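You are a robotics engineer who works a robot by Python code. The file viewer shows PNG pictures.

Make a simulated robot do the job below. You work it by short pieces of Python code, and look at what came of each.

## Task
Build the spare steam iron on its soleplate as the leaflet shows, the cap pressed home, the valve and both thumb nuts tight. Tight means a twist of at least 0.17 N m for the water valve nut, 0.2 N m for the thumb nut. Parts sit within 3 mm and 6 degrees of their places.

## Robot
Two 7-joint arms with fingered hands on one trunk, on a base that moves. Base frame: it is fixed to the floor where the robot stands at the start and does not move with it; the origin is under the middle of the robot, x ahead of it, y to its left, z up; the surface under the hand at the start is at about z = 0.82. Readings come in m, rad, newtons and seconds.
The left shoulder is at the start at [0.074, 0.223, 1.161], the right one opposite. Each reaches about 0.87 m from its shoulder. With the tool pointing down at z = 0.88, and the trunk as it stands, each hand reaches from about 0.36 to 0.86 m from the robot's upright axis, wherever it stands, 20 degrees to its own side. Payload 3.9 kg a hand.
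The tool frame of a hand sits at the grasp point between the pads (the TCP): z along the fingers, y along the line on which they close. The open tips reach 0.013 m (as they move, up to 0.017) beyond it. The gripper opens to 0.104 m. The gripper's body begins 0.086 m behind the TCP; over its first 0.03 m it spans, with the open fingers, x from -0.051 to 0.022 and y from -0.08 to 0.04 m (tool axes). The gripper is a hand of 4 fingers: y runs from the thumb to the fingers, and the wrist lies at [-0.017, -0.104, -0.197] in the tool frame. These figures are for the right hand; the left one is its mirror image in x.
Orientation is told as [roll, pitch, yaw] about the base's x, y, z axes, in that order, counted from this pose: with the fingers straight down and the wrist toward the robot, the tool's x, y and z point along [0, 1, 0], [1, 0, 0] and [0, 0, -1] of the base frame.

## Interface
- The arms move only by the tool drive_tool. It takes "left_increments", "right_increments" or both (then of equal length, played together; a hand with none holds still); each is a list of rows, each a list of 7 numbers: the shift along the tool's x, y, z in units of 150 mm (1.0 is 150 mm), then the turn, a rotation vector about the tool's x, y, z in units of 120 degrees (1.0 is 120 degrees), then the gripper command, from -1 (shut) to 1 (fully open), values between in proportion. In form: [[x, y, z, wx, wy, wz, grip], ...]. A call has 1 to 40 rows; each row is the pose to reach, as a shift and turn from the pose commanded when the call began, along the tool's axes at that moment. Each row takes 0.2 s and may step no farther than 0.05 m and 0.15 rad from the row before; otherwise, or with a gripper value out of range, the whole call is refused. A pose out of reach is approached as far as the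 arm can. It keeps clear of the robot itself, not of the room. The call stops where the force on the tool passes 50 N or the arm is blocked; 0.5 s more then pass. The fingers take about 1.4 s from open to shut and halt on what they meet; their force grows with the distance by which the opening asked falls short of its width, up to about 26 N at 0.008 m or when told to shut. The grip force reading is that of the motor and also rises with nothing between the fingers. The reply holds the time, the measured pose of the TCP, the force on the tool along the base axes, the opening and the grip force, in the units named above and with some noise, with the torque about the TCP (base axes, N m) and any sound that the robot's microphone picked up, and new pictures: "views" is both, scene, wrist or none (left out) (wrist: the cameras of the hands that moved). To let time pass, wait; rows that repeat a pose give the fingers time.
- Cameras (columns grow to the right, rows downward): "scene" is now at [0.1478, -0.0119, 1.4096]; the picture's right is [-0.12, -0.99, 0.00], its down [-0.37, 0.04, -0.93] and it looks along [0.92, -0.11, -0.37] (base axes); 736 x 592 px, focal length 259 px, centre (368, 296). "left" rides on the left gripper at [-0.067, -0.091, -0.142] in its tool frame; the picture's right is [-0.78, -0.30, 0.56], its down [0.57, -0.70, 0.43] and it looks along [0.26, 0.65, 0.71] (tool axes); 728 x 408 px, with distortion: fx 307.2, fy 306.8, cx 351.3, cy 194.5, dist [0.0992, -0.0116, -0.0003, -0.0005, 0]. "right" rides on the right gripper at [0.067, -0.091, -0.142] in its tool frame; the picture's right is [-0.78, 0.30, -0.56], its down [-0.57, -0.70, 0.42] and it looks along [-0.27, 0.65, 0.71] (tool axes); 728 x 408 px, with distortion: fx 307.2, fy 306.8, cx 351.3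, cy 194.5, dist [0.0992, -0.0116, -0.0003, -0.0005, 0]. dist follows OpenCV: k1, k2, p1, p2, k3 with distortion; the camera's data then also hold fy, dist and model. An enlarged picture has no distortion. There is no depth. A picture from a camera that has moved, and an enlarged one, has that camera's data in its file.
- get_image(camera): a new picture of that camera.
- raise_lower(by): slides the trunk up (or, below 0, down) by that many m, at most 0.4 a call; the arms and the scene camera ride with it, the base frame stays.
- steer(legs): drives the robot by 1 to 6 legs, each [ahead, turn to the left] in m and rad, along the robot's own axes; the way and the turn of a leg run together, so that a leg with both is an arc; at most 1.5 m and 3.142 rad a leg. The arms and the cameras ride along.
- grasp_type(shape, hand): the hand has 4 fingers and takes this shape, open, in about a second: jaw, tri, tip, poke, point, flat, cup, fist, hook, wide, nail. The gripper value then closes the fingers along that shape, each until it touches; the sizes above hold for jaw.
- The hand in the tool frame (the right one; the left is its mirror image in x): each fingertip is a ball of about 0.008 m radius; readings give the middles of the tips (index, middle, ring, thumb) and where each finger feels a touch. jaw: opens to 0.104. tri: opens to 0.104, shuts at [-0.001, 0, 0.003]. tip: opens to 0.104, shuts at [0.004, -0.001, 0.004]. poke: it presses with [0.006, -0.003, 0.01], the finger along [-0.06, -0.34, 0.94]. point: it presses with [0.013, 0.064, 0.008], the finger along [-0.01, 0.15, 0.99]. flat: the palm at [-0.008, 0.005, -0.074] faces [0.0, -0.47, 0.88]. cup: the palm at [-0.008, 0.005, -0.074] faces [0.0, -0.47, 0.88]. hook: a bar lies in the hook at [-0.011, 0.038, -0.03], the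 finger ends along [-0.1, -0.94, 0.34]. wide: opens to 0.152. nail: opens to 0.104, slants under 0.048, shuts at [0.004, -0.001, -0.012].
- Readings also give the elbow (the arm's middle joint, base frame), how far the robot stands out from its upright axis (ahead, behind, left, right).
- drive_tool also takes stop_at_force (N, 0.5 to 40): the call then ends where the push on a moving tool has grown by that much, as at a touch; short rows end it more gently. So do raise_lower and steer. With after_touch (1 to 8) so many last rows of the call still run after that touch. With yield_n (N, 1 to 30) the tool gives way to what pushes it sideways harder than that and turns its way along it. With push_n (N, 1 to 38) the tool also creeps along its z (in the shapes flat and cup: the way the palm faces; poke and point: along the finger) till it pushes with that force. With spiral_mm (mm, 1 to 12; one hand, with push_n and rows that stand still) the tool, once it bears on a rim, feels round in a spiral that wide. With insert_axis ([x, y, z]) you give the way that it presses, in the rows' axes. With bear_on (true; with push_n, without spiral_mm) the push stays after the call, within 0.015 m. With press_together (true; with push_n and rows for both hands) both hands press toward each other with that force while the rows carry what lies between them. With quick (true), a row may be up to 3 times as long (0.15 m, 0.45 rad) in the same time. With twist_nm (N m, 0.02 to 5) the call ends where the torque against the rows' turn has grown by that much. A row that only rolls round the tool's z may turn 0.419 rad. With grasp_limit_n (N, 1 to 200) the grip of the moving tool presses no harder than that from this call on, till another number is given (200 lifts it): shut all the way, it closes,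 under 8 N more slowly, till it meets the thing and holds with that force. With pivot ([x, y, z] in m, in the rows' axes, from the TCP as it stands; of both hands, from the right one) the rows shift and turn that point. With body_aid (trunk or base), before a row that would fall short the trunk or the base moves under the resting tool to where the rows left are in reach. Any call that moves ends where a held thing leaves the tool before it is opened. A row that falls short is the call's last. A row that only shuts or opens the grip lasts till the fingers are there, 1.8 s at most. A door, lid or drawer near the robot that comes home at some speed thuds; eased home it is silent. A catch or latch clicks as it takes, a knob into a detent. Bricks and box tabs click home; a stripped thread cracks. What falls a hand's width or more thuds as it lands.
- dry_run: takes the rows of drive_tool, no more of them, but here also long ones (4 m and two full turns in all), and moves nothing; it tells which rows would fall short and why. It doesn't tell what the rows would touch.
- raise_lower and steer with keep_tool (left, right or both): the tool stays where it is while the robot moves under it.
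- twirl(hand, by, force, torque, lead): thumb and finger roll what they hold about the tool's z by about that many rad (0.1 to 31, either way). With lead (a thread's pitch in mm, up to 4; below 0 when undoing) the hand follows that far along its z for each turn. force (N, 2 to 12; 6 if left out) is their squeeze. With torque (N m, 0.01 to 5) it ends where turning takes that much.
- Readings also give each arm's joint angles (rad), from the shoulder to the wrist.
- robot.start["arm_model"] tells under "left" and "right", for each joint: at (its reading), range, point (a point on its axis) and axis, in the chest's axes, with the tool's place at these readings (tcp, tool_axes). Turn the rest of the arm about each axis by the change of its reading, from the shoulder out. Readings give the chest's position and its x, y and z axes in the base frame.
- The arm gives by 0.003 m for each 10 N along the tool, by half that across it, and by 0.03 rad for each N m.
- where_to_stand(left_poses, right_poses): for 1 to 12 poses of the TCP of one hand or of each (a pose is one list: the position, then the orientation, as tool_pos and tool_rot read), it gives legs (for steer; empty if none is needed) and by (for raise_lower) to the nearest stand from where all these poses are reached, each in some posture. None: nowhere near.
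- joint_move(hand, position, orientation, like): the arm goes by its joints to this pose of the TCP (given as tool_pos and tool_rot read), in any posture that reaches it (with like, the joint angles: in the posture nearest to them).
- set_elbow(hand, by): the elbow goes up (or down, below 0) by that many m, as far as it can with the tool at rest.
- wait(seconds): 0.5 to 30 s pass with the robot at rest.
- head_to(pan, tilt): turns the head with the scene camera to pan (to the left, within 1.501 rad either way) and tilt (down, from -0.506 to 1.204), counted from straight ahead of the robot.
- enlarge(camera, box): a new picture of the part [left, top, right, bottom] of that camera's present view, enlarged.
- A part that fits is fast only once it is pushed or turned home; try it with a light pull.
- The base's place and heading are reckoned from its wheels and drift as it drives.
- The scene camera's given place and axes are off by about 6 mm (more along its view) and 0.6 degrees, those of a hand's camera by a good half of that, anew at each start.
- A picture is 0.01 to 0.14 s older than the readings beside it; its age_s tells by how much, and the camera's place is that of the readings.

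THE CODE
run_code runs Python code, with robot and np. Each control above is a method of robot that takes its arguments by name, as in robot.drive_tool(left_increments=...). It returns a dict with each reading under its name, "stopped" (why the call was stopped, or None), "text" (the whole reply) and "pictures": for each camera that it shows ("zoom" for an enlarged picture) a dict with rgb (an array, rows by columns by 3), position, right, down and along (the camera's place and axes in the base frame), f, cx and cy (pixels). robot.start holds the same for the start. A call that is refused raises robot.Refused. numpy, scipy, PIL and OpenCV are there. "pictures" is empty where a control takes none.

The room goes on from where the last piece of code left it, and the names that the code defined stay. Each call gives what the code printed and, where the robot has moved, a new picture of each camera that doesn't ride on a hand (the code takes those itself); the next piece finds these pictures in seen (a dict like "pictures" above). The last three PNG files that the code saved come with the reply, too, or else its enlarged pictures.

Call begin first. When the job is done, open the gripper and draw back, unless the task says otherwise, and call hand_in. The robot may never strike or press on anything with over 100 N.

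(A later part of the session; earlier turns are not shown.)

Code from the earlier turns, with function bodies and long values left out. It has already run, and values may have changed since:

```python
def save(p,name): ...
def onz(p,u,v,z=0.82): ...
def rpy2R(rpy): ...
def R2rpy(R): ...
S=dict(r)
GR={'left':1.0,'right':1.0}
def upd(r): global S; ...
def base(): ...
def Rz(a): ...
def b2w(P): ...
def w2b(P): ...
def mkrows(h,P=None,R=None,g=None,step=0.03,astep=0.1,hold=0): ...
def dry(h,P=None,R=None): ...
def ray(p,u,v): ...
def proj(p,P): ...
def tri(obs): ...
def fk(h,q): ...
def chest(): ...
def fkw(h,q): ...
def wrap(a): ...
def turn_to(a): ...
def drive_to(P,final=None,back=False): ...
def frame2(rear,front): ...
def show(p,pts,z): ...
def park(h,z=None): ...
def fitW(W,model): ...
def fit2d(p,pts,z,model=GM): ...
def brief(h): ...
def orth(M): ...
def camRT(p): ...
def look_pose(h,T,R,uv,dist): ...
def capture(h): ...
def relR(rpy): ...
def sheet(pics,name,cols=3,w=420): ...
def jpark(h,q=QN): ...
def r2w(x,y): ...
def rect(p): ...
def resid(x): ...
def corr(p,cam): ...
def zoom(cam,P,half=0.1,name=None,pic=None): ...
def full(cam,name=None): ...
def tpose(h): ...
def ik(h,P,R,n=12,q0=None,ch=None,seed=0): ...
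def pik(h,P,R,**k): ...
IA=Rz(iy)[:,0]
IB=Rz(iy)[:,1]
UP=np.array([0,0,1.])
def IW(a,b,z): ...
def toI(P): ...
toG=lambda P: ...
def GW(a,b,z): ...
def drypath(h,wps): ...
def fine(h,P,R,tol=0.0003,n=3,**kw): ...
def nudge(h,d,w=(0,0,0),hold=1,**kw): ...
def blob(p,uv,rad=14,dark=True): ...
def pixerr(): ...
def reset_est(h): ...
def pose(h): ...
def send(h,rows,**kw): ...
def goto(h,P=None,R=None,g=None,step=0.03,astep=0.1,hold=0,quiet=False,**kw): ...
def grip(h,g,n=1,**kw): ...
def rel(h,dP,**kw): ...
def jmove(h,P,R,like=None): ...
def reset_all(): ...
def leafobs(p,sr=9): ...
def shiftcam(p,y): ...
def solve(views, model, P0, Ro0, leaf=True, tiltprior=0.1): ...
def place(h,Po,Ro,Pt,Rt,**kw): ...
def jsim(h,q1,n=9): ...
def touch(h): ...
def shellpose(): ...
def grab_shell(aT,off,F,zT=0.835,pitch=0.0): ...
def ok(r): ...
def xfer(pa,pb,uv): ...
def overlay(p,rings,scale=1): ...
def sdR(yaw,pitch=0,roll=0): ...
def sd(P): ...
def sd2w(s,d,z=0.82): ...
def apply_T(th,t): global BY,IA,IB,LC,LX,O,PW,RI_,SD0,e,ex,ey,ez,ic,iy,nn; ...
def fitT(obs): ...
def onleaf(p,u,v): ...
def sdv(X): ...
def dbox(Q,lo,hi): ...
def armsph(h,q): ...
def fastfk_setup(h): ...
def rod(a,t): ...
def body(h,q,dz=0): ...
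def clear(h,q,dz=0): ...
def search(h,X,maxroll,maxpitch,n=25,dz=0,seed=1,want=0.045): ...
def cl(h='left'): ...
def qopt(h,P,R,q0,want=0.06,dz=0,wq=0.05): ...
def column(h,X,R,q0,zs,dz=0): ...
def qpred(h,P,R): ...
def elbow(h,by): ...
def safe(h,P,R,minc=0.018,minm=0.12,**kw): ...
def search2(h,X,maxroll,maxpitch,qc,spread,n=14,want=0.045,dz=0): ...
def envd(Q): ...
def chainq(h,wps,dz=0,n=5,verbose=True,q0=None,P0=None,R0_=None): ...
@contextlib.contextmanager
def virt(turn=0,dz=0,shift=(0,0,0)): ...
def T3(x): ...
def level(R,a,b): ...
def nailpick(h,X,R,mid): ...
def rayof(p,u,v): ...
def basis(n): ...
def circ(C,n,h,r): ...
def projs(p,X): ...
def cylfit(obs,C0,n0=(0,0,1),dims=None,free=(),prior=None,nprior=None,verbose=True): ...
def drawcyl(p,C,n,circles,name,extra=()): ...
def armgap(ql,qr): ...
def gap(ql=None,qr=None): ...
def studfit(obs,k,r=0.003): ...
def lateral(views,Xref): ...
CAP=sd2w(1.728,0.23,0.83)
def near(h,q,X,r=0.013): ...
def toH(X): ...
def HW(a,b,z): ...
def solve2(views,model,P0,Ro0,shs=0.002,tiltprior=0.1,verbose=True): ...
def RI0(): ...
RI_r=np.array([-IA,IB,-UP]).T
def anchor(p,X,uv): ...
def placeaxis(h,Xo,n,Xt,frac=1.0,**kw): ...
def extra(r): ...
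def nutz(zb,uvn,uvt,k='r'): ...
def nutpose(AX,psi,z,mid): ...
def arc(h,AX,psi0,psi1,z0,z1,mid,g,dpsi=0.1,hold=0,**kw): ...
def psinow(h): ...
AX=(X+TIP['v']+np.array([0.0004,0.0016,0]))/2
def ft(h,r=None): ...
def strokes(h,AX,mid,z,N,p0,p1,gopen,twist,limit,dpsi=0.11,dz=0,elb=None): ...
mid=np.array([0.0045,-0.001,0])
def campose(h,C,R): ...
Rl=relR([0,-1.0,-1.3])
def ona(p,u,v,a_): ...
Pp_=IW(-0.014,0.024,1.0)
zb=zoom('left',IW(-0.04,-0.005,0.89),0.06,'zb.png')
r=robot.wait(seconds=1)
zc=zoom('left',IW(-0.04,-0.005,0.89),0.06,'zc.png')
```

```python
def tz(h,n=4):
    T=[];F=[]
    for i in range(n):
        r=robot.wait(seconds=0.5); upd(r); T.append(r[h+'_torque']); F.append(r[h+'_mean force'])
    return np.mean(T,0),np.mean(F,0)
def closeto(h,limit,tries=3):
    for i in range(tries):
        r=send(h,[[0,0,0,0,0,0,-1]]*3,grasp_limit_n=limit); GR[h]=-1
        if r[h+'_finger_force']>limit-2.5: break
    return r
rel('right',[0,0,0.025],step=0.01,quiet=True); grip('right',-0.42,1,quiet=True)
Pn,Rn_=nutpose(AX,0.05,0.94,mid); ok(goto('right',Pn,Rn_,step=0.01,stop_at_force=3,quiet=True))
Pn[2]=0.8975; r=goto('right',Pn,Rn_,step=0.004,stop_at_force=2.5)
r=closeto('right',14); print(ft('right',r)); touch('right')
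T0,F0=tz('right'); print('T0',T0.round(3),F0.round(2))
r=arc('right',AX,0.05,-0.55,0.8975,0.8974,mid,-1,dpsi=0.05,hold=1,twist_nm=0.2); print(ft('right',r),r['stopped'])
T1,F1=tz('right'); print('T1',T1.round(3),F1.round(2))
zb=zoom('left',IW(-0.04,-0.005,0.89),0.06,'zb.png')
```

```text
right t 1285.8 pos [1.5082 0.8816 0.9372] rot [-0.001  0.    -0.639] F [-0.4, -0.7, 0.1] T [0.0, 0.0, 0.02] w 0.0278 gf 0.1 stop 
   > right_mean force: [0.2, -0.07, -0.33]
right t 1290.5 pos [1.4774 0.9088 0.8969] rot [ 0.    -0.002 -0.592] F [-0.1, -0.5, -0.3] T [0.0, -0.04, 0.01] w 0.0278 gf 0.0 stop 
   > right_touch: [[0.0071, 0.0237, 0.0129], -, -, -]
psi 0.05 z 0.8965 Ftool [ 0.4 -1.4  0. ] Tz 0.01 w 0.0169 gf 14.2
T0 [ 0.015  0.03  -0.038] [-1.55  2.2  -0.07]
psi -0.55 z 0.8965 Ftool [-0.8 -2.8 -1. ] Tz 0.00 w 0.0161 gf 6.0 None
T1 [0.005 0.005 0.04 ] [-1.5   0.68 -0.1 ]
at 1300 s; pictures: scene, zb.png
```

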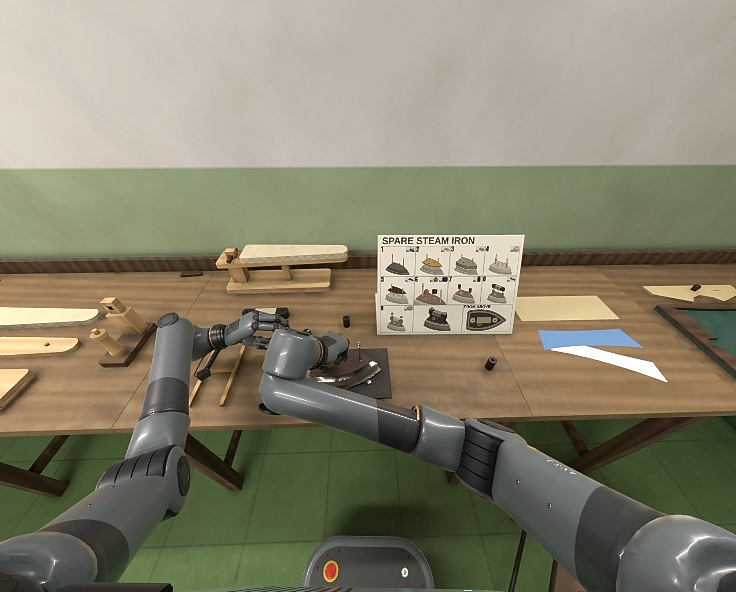

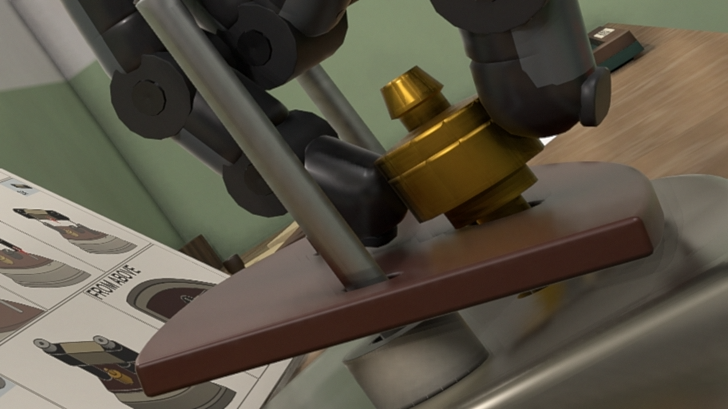

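```python
def tilt_of(p,c1,c2):
    a1=ona(p,*c1,-0.069); a2=ona(p,*c2,-0.069); return np.degrees(np.arctan2(a1[2]-a2[2],a1[1]-a2[1])).round(1)
print(tilt_of(zb,(137,366),(641,217)))
def stroke1(h,AX,mid,z,p0,p1,gopen,twist,limit,dpsi=0.05,n=3):
    send(h,[[0,0,0,0,0,0,gopen]]); GR[h]=gopen
    r=arc(h,AX,psinow(h),p0,pose(h)[0][2],z,mid,gopen,dpsi=0.14,hold=1)
    r=closeto(h,limit); s0=ft(h,r); touch(h)
    r=arc(h,AX,p0,p1,z,z,mid,-1,dpsi=dpsi,hold=1,twist_nm=twist); st=r['stopped']; s1=ft(h,r); extra(r)
    T1,F1=tz(h,n); print(s0,'|',s1,st or '','T',T1.round(3),'F',F1.round(1))
    return st
for i in range(2):
    st=stroke1('right',AX,mid,0.898,0.05,-0.55,-0.45,0.2,14)
    zb=zoom('left',IW(-0.04,-0.005,0.89),0.06,f'zb{i}.png')
    if st: break
```

```text
14.7

psi 0.05 z 0.8983 Ftool [0.4 0.1 0.1] Tz -0.01 w 0.0194 gf 13.9 | psi -0.55 z 0.8977 Ftool [ 3.9  1.3 -0.5] Tz 0.05 w 0.0187 gf 14.0  T [ 0.003 -0.02   0.007] F [ 3.9  0.9 -0.1]

psi 0.05 z 0.8982 Ftool [ 1.1  0.3 -0.1] Tz -0.02 w 0.0179 gf 10.4 | psi -0.55 z 0.8979 Ftool [ 0.6  2.2 -0.4] Tz 0.10 w 0.0174 gf 13.9  T [-0.03  -0.05   0.073] F [ 1.6 -1.7 -0.1]
at 1320 s; pictures: scene, zb0.png, zb1.png
```

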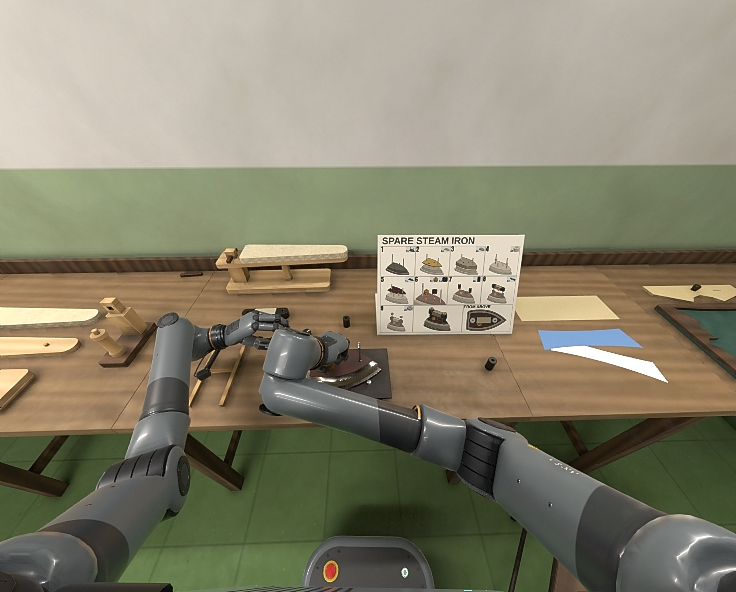

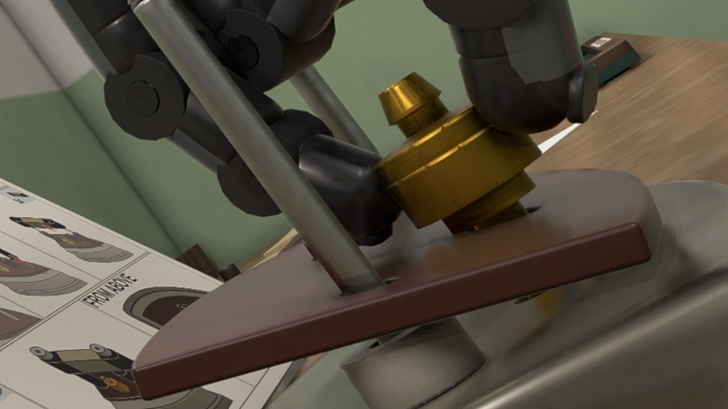

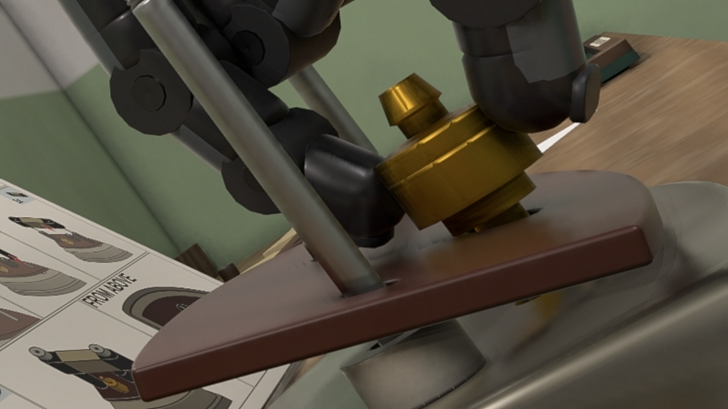

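```python
print(tilt_of(zb,(133,367),(640,226)))
st=stroke1('right',AX,mid,0.898,0.05,-0.55,-0.45,0.24,16,n=4)
zb=zoom('left',IW(-0.04,-0.005,0.89),0.06,'zb.png')
```

```text
15.8

psi 0.05 z 0.8984 Ftool [ 0.6 -0.7 -0.1] Tz -0.02 w 0.0177 gf 13.7 | psi -0.55 z 0.9008 Ftool [ 0.9  1.9 -0.1] Tz 0.08 w 0.0157 gf 16.3  T [-0.025 -0.018  0.04 ] F [-0.1 -0.6  0.2]
at 1329 s; pictures: scene, zb.png
```

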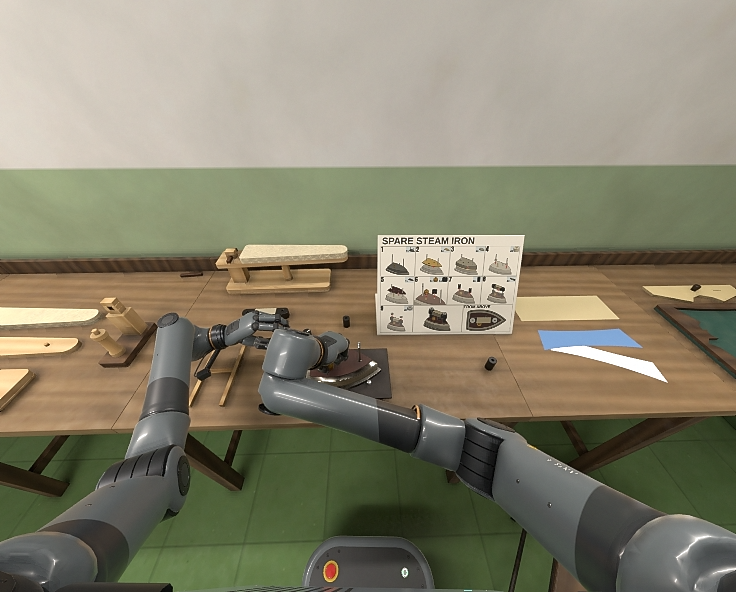

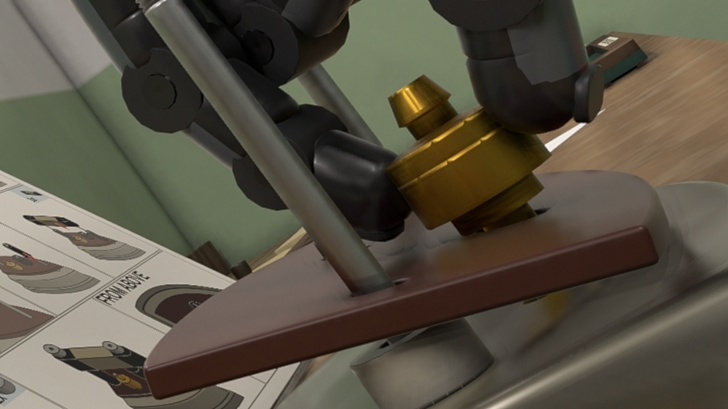

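```python
send('right',[[0,0,0,0,0,0,-0.45]]); GR['right']=-0.45
r=arc('right',AX,psinow('right'),0.05,0.898,0.8975,mid,-0.45,dpsi=0.14,hold=1)
r=closeto('right',16); print(ft('right',r)); print(r.get('right_touch'))
NV=IW(-0.02,-0.017,0.892)
z1=zoom('left',NV,0.026,'z1.png')
r=arc('right',AX,0.05,-0.21,0.8975,0.8975,mid,-1,dpsi=0.04,hold=0,twist_nm=0.24); print(ft('right',r),r['stopped'])
z2=zoom('left',NV,0.026,'z2.png')
```

```text
psi 0.05 z 0.8968 Ftool [ 0.3 -0.6  0.1] Tz -0.01 w 0.0173 gf 7.3
[[0.0065, 0.011, 0.0035], None, None, [0.0011, -0.0122, 0.003]]
psi -0.21 z 0.8976 Ftool [ 0.7 -0.2 -0.1] Tz 0.05 w 0.0184 gf 16.0 None
at 1337 s; pictures: scene, z1.png, z2.png
```

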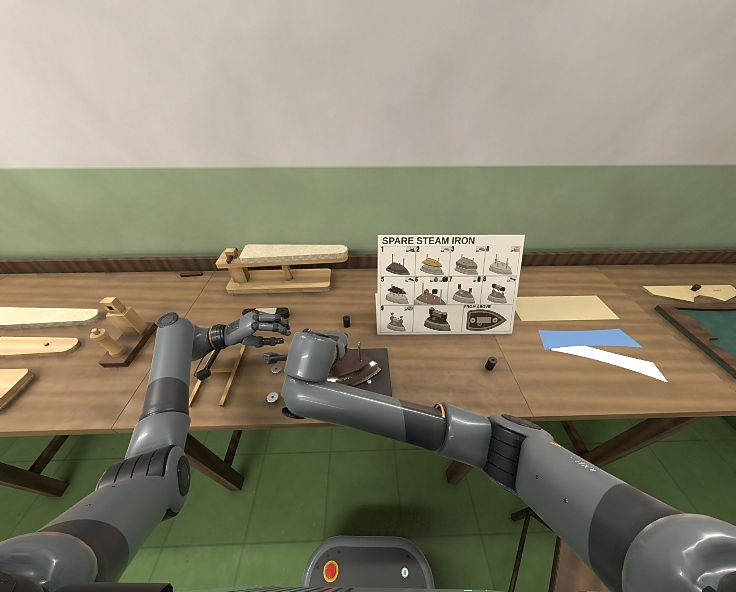

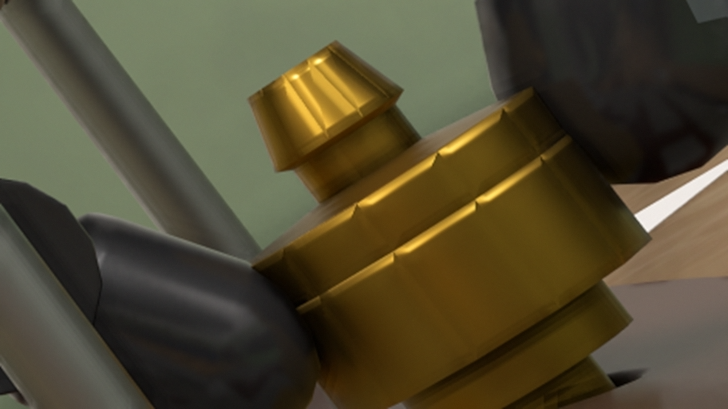

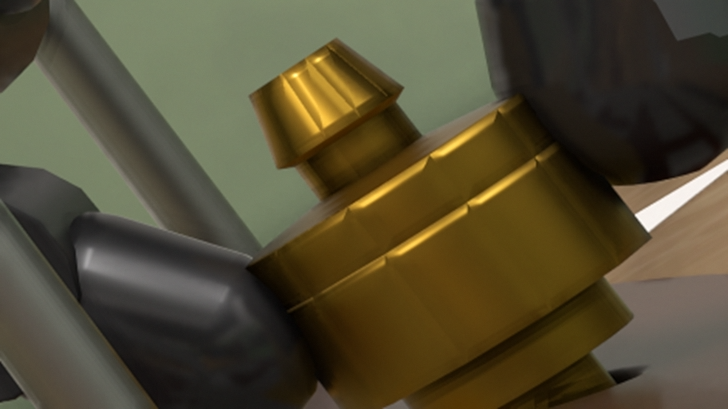

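```python
ims=[]
for p0_,p1_ in ((-0.21,-0.33),(-0.33,-0.45),(-0.45,-0.57)):
    r=arc('right',AX,p0_,p1_,0.8975,0.8975,mid,-1,dpsi=0.04,hold=0,twist_nm=0.24); print(ft('right',r),r['stopped'],r.get('right_touch'),np.array(r['right_fingertips'])[[0,3]].tolist())
    ims.append(zoom('left',NV,0.026,f'z{len(ims)}.png'))
```

```text
psi -0.33 z 0.8963 Ftool [ 0.1 -1.7  0.2] Tz 0.09 w 0.0175 gf 15.9 None [[0.0071, 0.0103, 0.0043], None, None, [-0.0004, -0.0119, 0.0034]] [[0.0083, 0.0144, 0.0044], [-0.0016, -0.0181, 0.0029]]
psi -0.45 z 0.8981 Ftool [ 0.7  0.5 -1. ] Tz 0.12 w 0.0173 gf 16.1 None [[0.0074, 0.0099, 0.0038], None, None, [0.0003, -0.0123, 0.0036]] [[0.0077, 0.0151, 0.0034], [-0.0009, -0.0167, 0.0031]]
psi -0.57 z 0.8981 Ftool [0.4 1.2 0.4] Tz 0.16 w 0.0173 gf 16.1 None [[0.0068, 0.0104, 0.0039], None, None, [-0.0003, -0.0116, 0.0022]] [[0.0077, 0.0151, 0.0034], [-0.0016, -0.0163, 0.0015]]
at 1341 s; pictures: scene, z0.png, z1.png, z2.png
```

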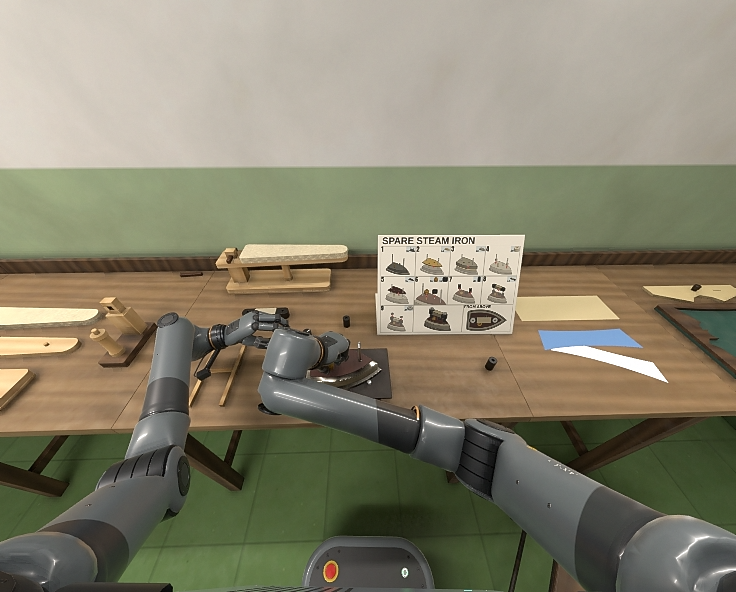

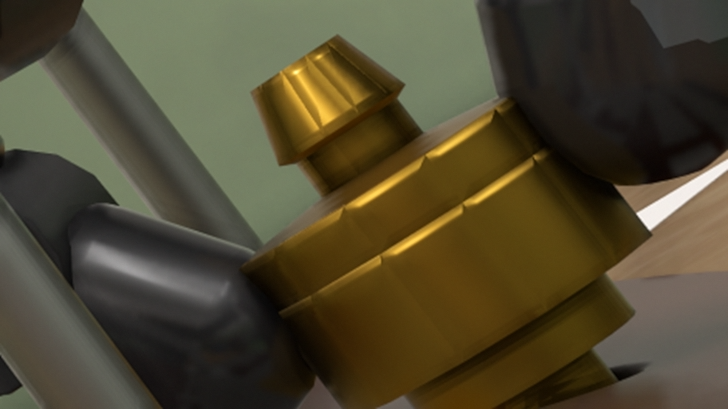

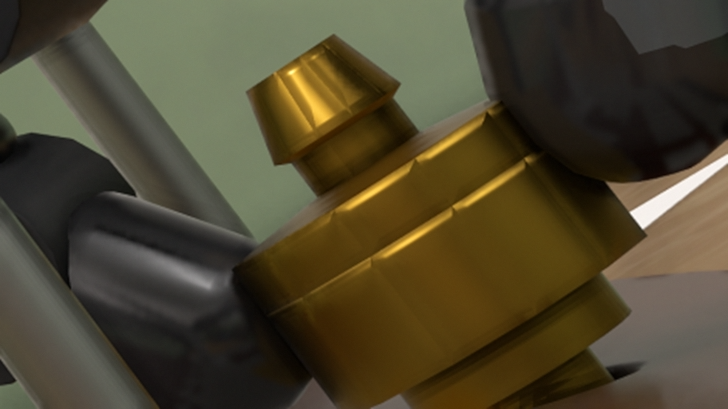

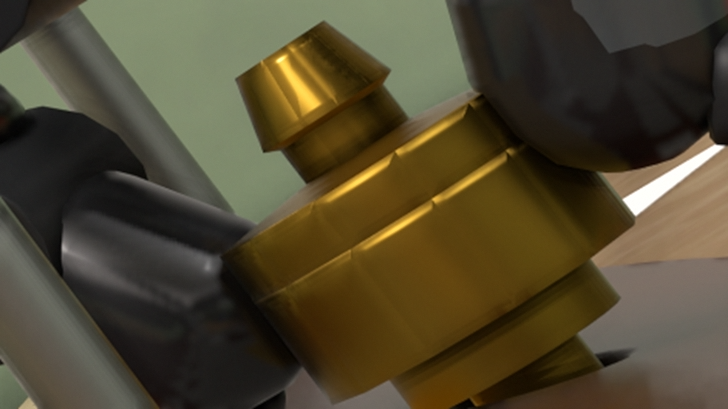

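```python
T1,F1=tz('right',2); print(T1.round(3))
r=send('right',[[0,0,0,0,0,0,-1]]*2,grasp_limit_n=22); print(ft('right',r))
r=arc('right',AX,-0.57,-0.80,0.8975,0.8975,mid,-1,dpsi=0.04,hold=0,twist_nm=0.16); print(ft('right',r),r['stopped'],r.get('right_touch')); extra(r)
z1=zoom('left',NV,0.026,'z1.png')
T1,F1=tz('right',3); print(T1.round(3),F1.round(1)); cl('right')
```

```text
[-0.05 -0.02  0.13]
psi -0.57 z 0.8973 Ftool [ 1.1  0.6 -0.2] Tz 0.17 w 0.0158 gf 22.0
psi -0.80 z 0.8984 Ftool [0.5 1.8 1. ] Tz 0.18 w 0.0159 gf 22.0 None [[0.0065, 0.0112, 0.0048], None, None, [0.0008, -0.0109, 0.0021]]

[-0.073 -0.023  0.2  ] [ 1.1 -1.8  0.2]
   q [ 0.7  -0.09 -1.08  1.42 -0.04 -2.01  1.89] elbow [ 1.39  -0.154  1.027] tcp [1.638 0.08  0.898] [(-0.016, 'iron', 'palm'), (0.109, 'table', 'index'), (0.145, 'post2', 'index')]
at 1346 s; pictures: scene, z1.png
```

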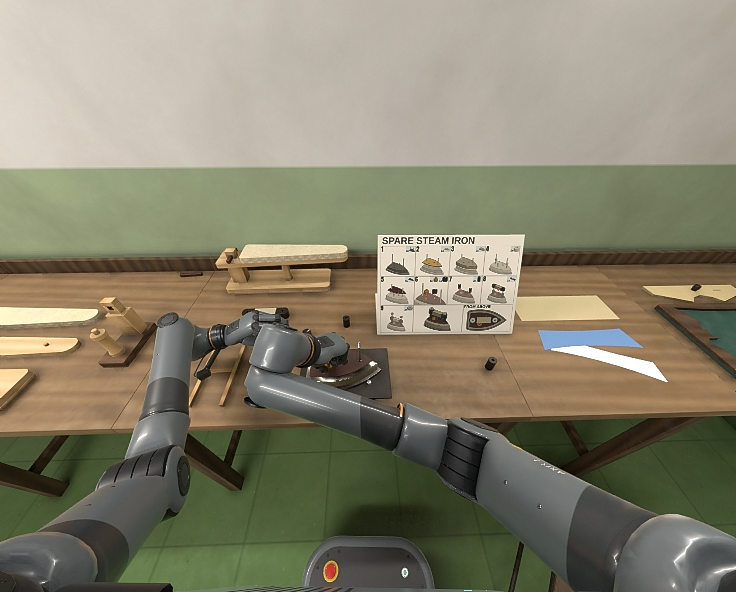

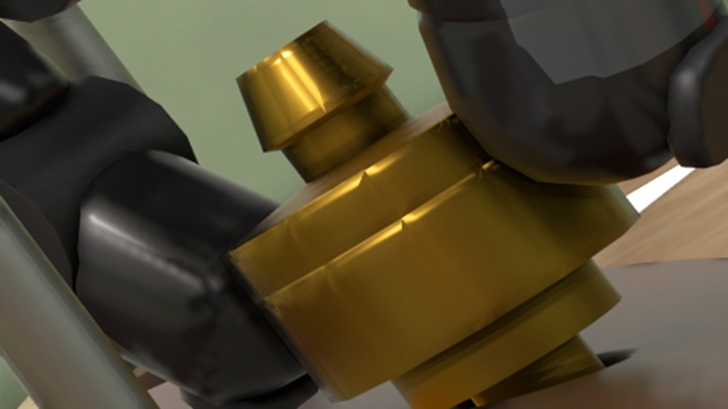

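```python
send('right',[[0,0,0,0,0,0,-0.45]]*2); GR['right']=-0.45
z0=zoom('left',NV,0.026,'z0.png')
r=arc('right',AX,psinow('right'),0.08,0.898,0.8975,mid,-0.45,dpsi=0.14,hold=1)
r=closeto('right',24); print(ft('right',r)); print(r.get('right_touch'))
z1=zoom('left',NV,0.026,'z1.png')
for p0_,p1_ in ((0.08,-0.2),(-0.2,-0.4),(-0.4,-0.55)):
    r=arc('right',AX,p0_,p1_,0.8975,0.8975,mid,-1,dpsi=0.04,hold=0,twist_nm=0.2); print(ft('right',r),r['stopped']); extra(r)
    if r['stopped'] or r['right_torque'][2]>0.26: break
z2=zoom('left',NV,0.026,'z2.png')
T1,F1=tz('right',3); print(T1.round(3),F1.round(1))
```

```text
psi 0.08 z 0.8971 Ftool [1.2 0.2 0.1] Tz -0.04 w 0.0139 gf 23.9
[[0.0057, 0.0099, 0.0044], None, None, [-0.0003, -0.0122, 0.0034]]
psi -0.20 z 0.8973 Ftool [ 1.9  1.  -0.6] Tz 0.09 w 0.0135 gf 24.4 None

psi -0.40 z 0.8962 Ftool [1.8 2.1 0. ] Tz 0.16 w 0.0135 gf 24.4 None

psi -0.55 z 0.8989 Ftool [-0.6  2.7 -0.6] Tz 0.18 w 0.0136 gf 23.9 None

[-0.043 -0.03   0.15 ] [-0.7 -2.4 -0.2]
at 1357 s; pictures: scene, z0.png, z1.png, z2.png
```

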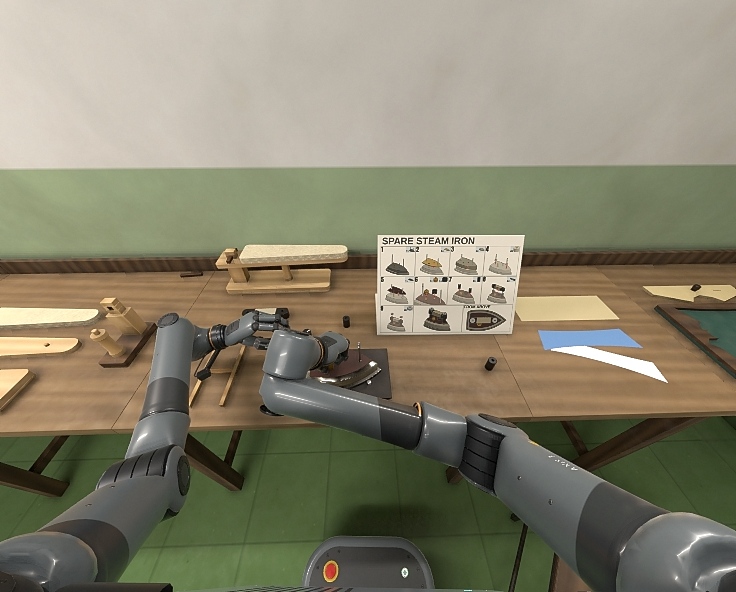

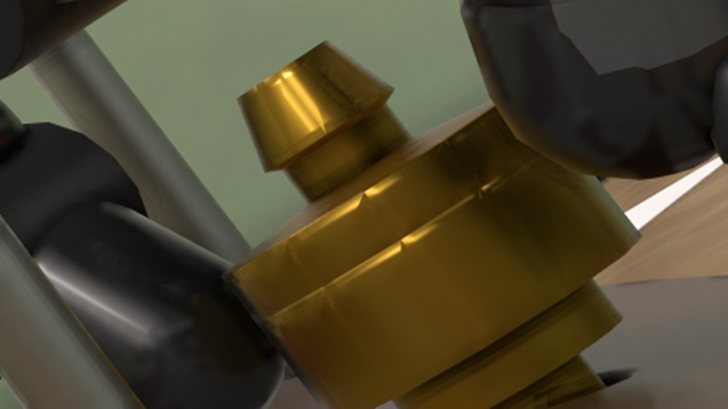

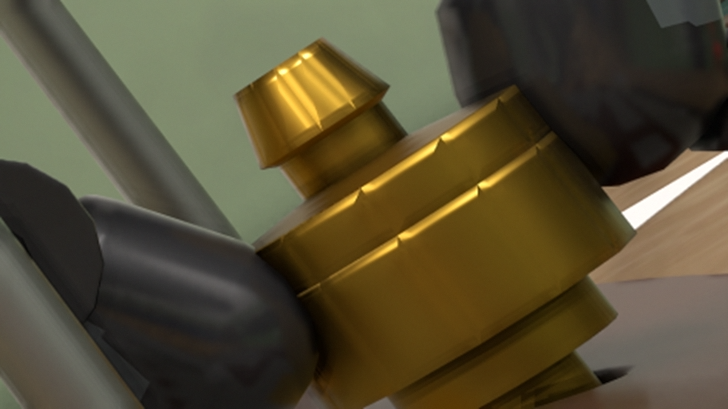

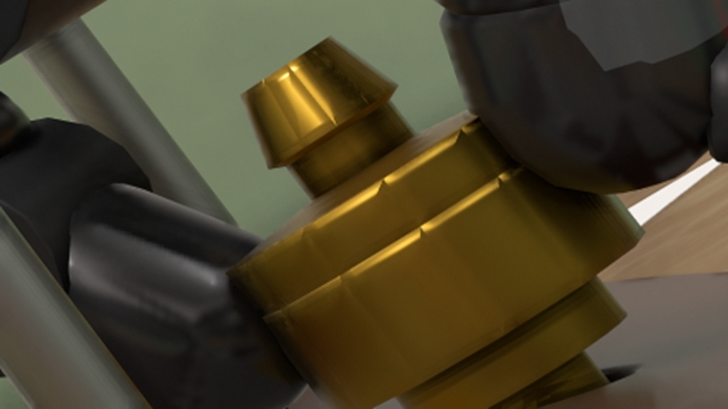

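```python
r=arc('right',AX,-0.55,0.08,0.8975,0.898,mid,-1,dpsi=0.06,hold=0,twist_nm=0.6); print(ft('right',r),r['stopped'])
r=strokes('right',AX,mid,0.8982,5,-0.57,0.08,-0.45,0.4,20,dpsi=0.09)
zb=zoom('left',IW(-0.04,-0.005,0.89),0.06,'zb.png')
```

```text
psi 0.08 z 0.8986 Ftool [-3.6  2.7  0.2] Tz -0.18 w 0.0137 gf 23.8 None
0 psi -0.57 z 0.8979 Ftool [ 1.4  0.2 -0.3] Tz -0.08 w 0.0146 gf 20.1 | psi 0.08 z 0.8978 Ftool [ 5.5 -0.1 -0.2] Tz -0.18 w 0.0147 gf 19.2  []
1 psi -0.57 z 0.8977 Ftool [ 0.3 -0.1 -0. ] Tz -0.05 w 0.0169 gf 20.1 | psi 0.08 z 0.8979 Ftool [-0.1  0.5 -0.5] Tz -0.09 w 0.0167 gf 20.2  []
2 psi -0.57 z 0.8984 Ftool [ 1.1  0.3 -0.1] Tz -0.02 w 0.0168 gf 20.0 | psi 0.08 z 0.8995 Ftool [ 0.5 -2.5  0.4] Tz -0.04 w 0.0160 gf 20.1  []
3 psi -0.57 z 0.8991 Ftool [ 0.5 -0.5 -0.1] Tz -0.01 w 0.0178 gf 19.8 | psi 0.08 z 0.8984 Ftool [ 1.2 -2.3 -0.2] Tz -0.03 w 0.0173 gf 20.6  []
4 psi -0.57 z 0.8976 Ftool [ 0.8  0.8 -0.4] Tz -0.01 w 0.0152 gf 19.4 | psi 0.08 z 0.8979 Ftool [-0.   1.1 -0.1] Tz 0.02 w 0.0165 gf 14.5  []
at 1395 s; pictures: scene, zb.png
```

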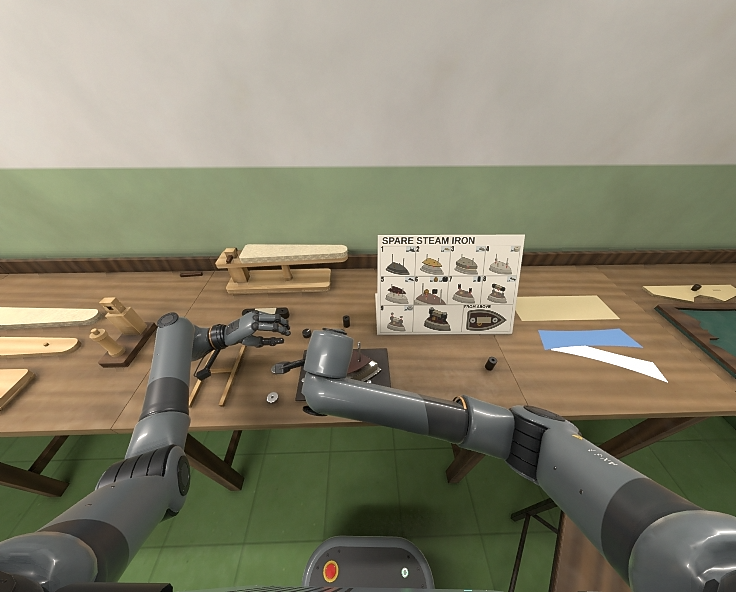

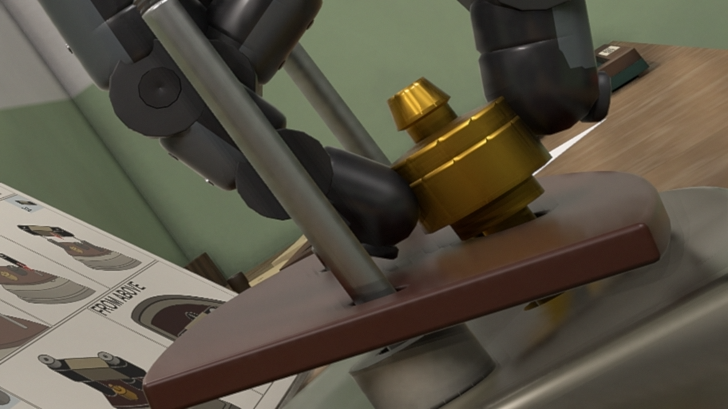

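```python
print(tilt_of(zb,(143,382),(647,224)))
r=strokes('right',AX,mid,0.8978,7,-0.57,0.08,-0.45,0.3,10,dpsi=0.11)
zb=zoom('left',IW(-0.04,-0.005,0.89),0.06,'zb.png')
```

```text
13.8
0 psi -0.57 z 0.8978 Ftool [ 0.4  0.4 -0.3] Tz 0.03 w 0.0186 gf 10.4 | psi 0.08 z 0.8977 Ftool [ 0.5  0.7 -0.1] Tz -0.04 w 0.0210 gf 4.2  []
1 psi -0.57 z 0.8980 Ftool [ 0.7  0.6 -0.1] Tz -0.01 w 0.0202 gf 8.8 | psi 0.08 z 0.8966 Ftool [ 1.4  1.3 -0.1] Tz 0.00 w 0.0203 gf 6.2  []
2 psi -0.57 z 0.8965 Ftool [0.6 0.7 0. ] Tz -0.03 w 0.0183 gf 9.7 | psi 0.08 z 0.8983 Ftool [ 1.5 -0.2 -0.4] Tz 0.01 w 0.0175 gf 10.3  []
3 psi -0.57 z 0.8978 Ftool [ 0.2  0.3 -0.2] Tz -0.02 w 0.0169 gf 10.1 | psi 0.08 z 0.8969 Ftool [ 1.1 -0.5 -0.5] Tz -0.03 w 0.0162 gf 10.0  []
4 psi -0.57 z 0.8970 Ftool [0.2 0.2 0.1] Tz 0.04 w 0.0175 gf 10.3 | psi 0.08 z 0.8983 Ftool [ 0.   0.5 -0.1] Tz -0.03 w 0.0173 gf 10.2  []
5 psi -0.57 z 0.8979 Ftool [ 1.  1. -0.] Tz -0.02 w 0.0180 gf 9.5 | psi 0.08 z 0.8980 Ftool [ 2.1 -1.6 -0. ] Tz -0.01 w 0.0170 gf 10.2  []
6 psi -0.57 z 0.8972 Ftool [0.1 0.3 0.1] Tz 0.02 w 0.0201 gf 10.0 | psi 0.08 z 0.8970 Ftool [ 0.1 -0.3  0.5] Tz 0.02 w 0.0199 gf 10.2  []
at 1443 s; pictures: scene, zb.png
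```

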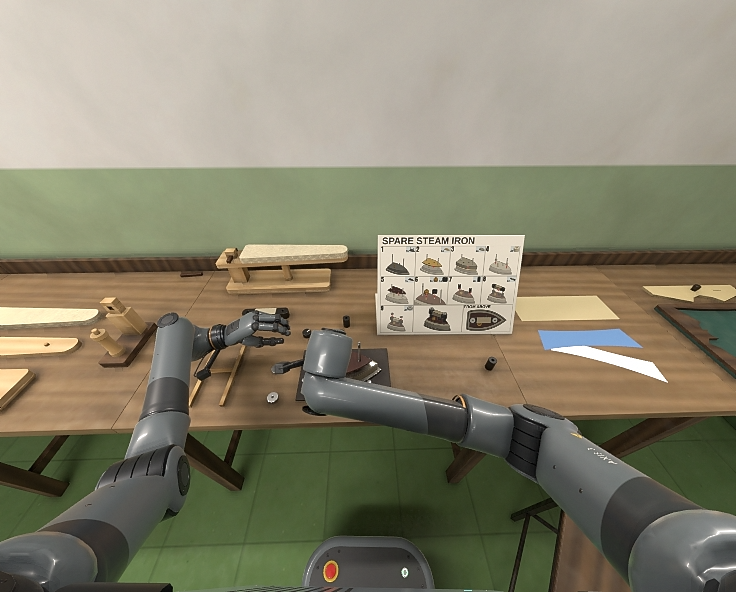

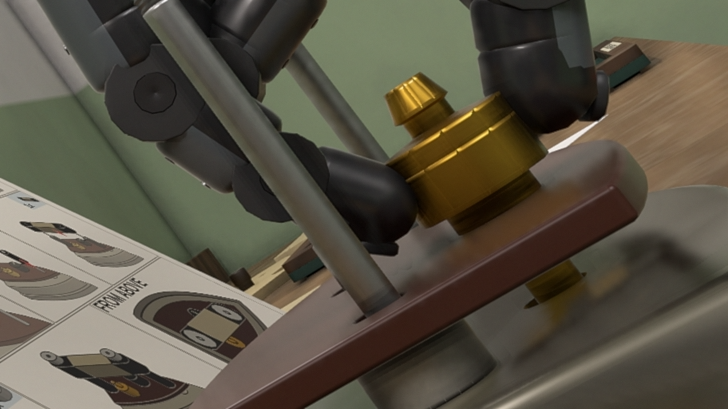

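```python
print(tilt_of(zb,(230,405),(614,186)))
grip('right',-0.45,2,quiet=True)
r=arc('right',AX,psinow('right'),0.0,0.898,0.905,mid,-0.45,stop_at_force=4)
ok(rel('right',[0,0,0.10],step=0.012,stop_at_force=4,quiet=True))
ok(safe('right',sd2w(1.47,0.12,1.05),relR([0,-0.3,0.8]),step=0.03,astep=0.1))
ok(safe('left',sd2w(1.82,0.17,1.0),Rl,step=0.025))
zs_=zoom('scene',CAP,0.05,'zs.png')
RobsR=relR([0,-0.5,1.35]); PobsR=look_pose('right',IW(0.009,0.011,0.90),RobsR,(172,190),0.30); print(sd(PobsR))
qs2=chainq('right',[(PobsR,RobsR)])
```

```text
0.6
right t 1444.3 pos [1.4779 0.9099 0.8988] rot [-0.004  0.002 -0.561] F [0.2, 0.0, -0.1] T [-0.01, -0.02, -0.02] w 0.0294 gf 0.1 stop 
   > right_mean force: [0.0, 0.01, -0.37]
   q [ 0.44  0.95 -0.54  2.3   0.86 -0.97  0.32] elbow [ 1.101 -0.208  1.099] tcp [1.469 0.12  1.051] [(0.129, 'iron', 'index'), (0.204, 'leaf', 'index'), (0.228, 'gus1', 'palm')]
   q [ 0.43  0.41  0.51  1.25  1.85 -1.74 -1.3 ] elbow [ 1.881 -0.189  1.022] tcp [1.819 0.17  1.   ] [(0.151, 'iron', 'index'), (0.163, 'table', 'thumb'), (0.268, 'board', 'palm')]
[1.498 0.21  0.993]
[1.498 0.21  0.993] [ 0.67  0.65 -0.47  1.56  1.72 -1.03 -0.89] mg 0.95 (0.095, 'leaf', 'palm') [(0.095, 'leaf', 'palm'), (0.111, 'iron', 'index'), (0.131, 'gus1', 'palm')]
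at 1453 s; pictures: scene, zs.png
```

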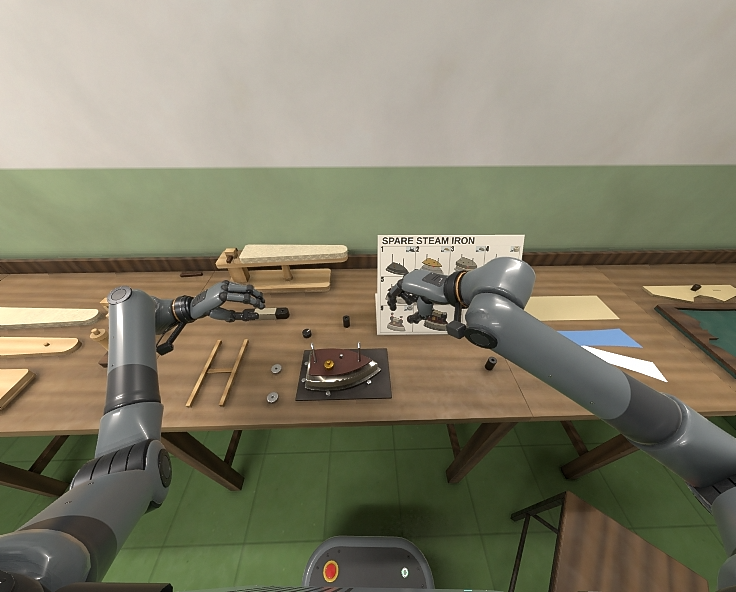

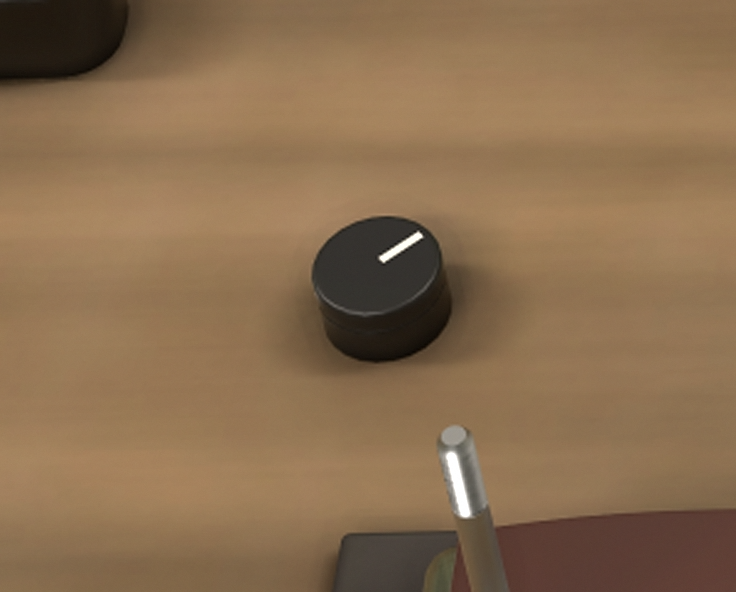

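```python
ok(safe('right',PobsR,RobsR,step=0.03,astep=0.1))
zc0=0.836
c0=onz(zs_,377.5,266,zc0); p1_=onz(zs_,381,260,zc0); p2_=onz(zs_,421,235,zc0); dv=p2_-p1_
psc=np.arctan2(-dv@IA,dv@IB); print(sd(c0),psc,np.linalg.norm(onz(zs_,312,273,zc0)-onz(zs_,443,259,zc0)))
RL0=np.array([-IA,IB,-UP]).T
Rc0=Rz(psc)@RL0; midL=np.array([-0.0043,-0.001,0.0035])
qs=chainq('left',[(sd2w(1.78,0.2,1.0),Rc0),(np.r_[c0[:2],0.88]-Rc0@midL,Rc0),(np.r_[c0[:2],0.831]-Rc0@midL,Rc0)])
```

```text
q [ 0.7   0.7  -0.53  1.56  1.78 -0.98 -0.9 ] elbow [ 1.167 -0.133  1.093] tcp [1.498 0.209 0.992] [(0.094, 'leaf', 'palm'), (0.111, 'iron', 'index'), (0.13, 'gus1', 'palm')]
[1.734 0.233 0.836] -0.8530066141778099 0.02695182254331597
[1.78 0.2  1.  ] [ 0.48  0.52 -0.04  1.76  0.92 -1.58 -0.4 ] mg 0.42 (0.126, 'iron', 'index') [(0.126, 'iron', 'index'), (0.19, 'post2', 'index'), (0.211, 'table', 'index')]
[1.736 0.237 0.884] [ 0.5   0.4  -0.19  1.47  0.81 -1.3  -0.51] mg 0.71 (0.065, 'iron', 'thumb') [(0.065, 'iron', 'thumb'), (0.07, 'post2', 'index'), (0.095, 'table', 'index')]
[1.736 0.237 0.834] [ 0.48  0.37 -0.22  1.37  0.8  -1.19 -0.58] mg 0.77 (0.044, 'iron', 'thumb') [(0.044, 'iron', 'thumb'), (0.046, 'table', 'index'), (0.055, 'post2', 'index')]
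at 1455 s; pictures: scene
```

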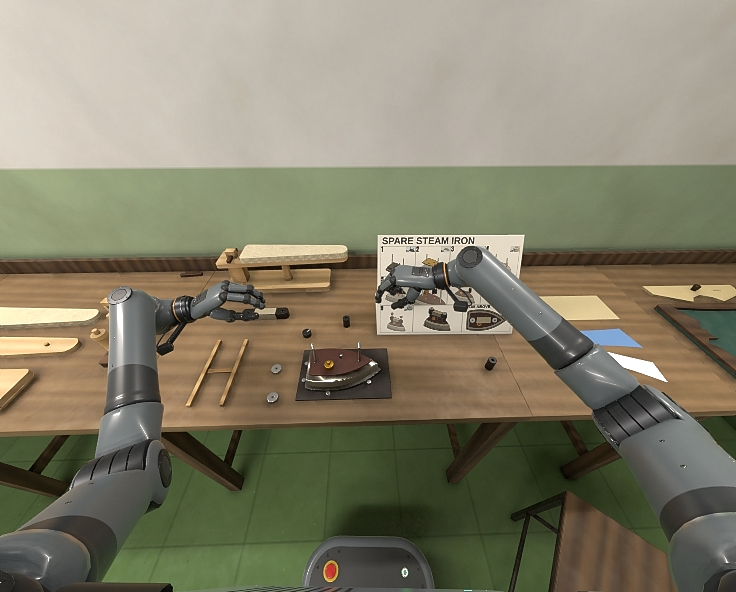

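```python
grip('left',-0.12,2,grasp_limit_n=10,quiet=True); print(S['left_shape'],S['left_fingertips'])
midT=np.array([0.001,-0.001,0.0035])
ok(safe('left',sd2w(1.78,0.2,1.0),Rc0,step=0.03,astep=0.1))
ok(safe('left',np.r_[c0[:2],0.872]-Rc0@midT,Rc0,step=0.02))
za=zoom('left',c0,0.04,'za.png'); print(proj(za,c0))
```

```text
left t 1456.3 pos [1.6581 0.996  0.9998] rot [ 0.002 -1.    -1.984] F [-0.2, 0.5, -0.5] T [0.0, -0.04, 0.03] w 0.0438 gf 0.1 stop 
   > left_mean force: [0.12, -0.04, 0.1]
tri [[-0.0097, 0.0291, 0.0039], [0.0107, 0.0295, 0.0044], [0.0297, -0.0071, -0.054], [-0.0003, -0.0313, 0.0032]]
   q [ 0.48  0.57 -0.07  1.77  0.96 -1.55 -0.37] elbow [ 1.902 -0.177  1.043] tcp [1.78 0.2  1.  ] [(0.126, 'iron', 'index'), (0.189, 'post2', 'index'), (0.211, 'table', 'index')]
   q [ 0.48  0.44 -0.24  1.49  0.84 -1.26 -0.48] elbow [ 1.864 -0.17   1.028] tcp [1.734 0.234 0.876] [(0.057, 'iron', 'thumb'), (0.064, 'post2', 'index'), (0.088, 'table', 'index')]
[369.09650801 221.63127412]
at 1462 s; pictures: scene, za.png
```

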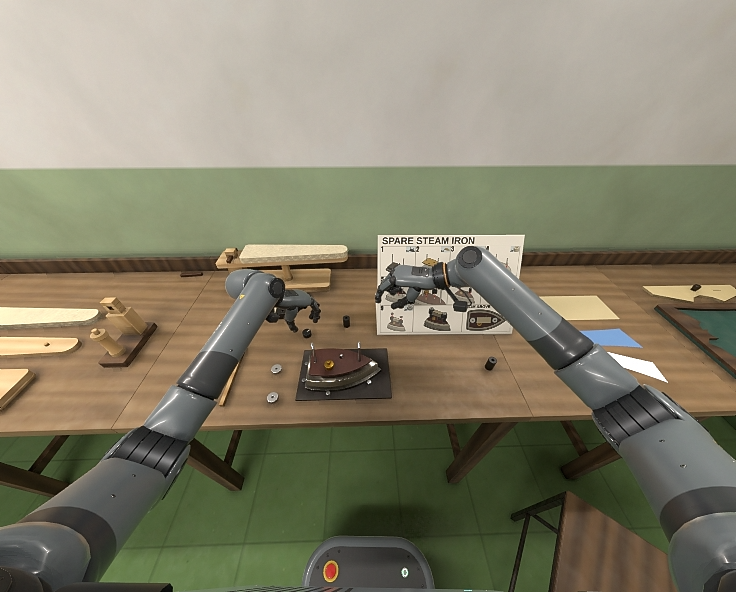

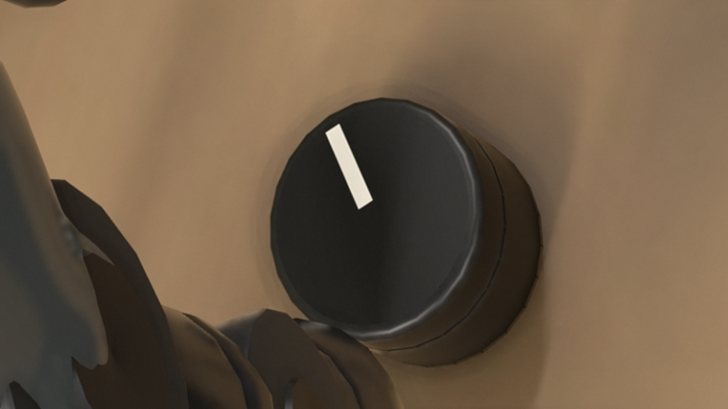

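```python
ob=[(za,'c',0,'R',[(271,235),(283,170),(325,118),(385,98),(435,112),(470,150),(483,205),(468,265),(430,316),(385,336),(285,288)]),
    (za,'c','H','R',[(541,240),(530,190),(530,295),(490,345),(440,365)]),
    (zs_,'c',0,'R',[(312,273),(335,233),(385,216),(430,232),(443,262),(415,303),(368,317),(325,302)]),(zs_,'c','H','R',[(451,310),(425,347),(380,361),(335,347)])]
Cs,ns,dc_=cylfit(ob,c0,dims={'R':0.0135,'H':-0.016},free=('R','H'),nprior=0.002)
dv=onz(za,333,128,Cs[2])-onz(za,366,205,Cs[2]); psc=np.arctan2(-dv@IA,dv@IB); print(psc)
Rc0=Rz(psc)@RL0
Pg=np.r_[Cs[:2],0.8312]-Rc0@midT
ok(goto('left',Pg+[0,0,0.02],Rc0,step=0.01,quiet=True))
r=goto('left',Pg,Rc0,step=0.003,stop_at_force=3)
closeto('left',10); brief('left'); print(S['left_fingertips'])
rel('left',[0,0,0.025],step=0.006)
P,R=pose('left'); za=zoom('left',P,0.04,'za.png')
```

```text
cyl C [1.653  0.8906 0.838 ] n [-0.001 -0.001  1.   ] tilt 0.1 {'R': np.float64(13.23), 'H': np.float64(-14.95)} rms 0.15
-0.8374970938211765
left t 1465.4 pos [1.6518 0.8882 0.8344] rot [ 0.     0.002 -1.478] F [0.7, -0.9, 0.3] T [-0.01, -0.01, 0.02] w 0.0437 gf 0.0 stop 
left t 1468.2 pos [1.6518 0.8882 0.8344] rot [ 0.     0.    -1.473] F [-0.5, -0.2, 0.6] T [0.01, -0.01, -0.01] w 0.0182 gf 9.4 stop 
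   > left_mean force: [0.15, 0.16, -0.3]
   > left_touch: [[-0.0043, 0.0086, 0.0027], [0.0089, 0.0106, 0.0045], -, [0.0012, -0.0145, 0.0025]]
[[-0.0075, 0.0139, 0.0023], [0.0108, 0.0158, 0.0043], [0.0303, -0.0048, -0.0637], [-0.0001, -0.0208, 0.004]]
left t 1469.5 pos [1.6519 0.8896 0.8607] rot [ 0.     0.    -1.473] F [-0.6, -0.2, 0.1] T [0.01, 0.01, 0.0] w 0.0173 gf 10.0 stop 
   > left_touch: [[-0.0045, 0.0083, 0.003], [0.0093, 0.0109, 0.0036], -, [0.0007, -0.0145, 0.0036]]
at 1470 s; pictures: scene, za.png
```

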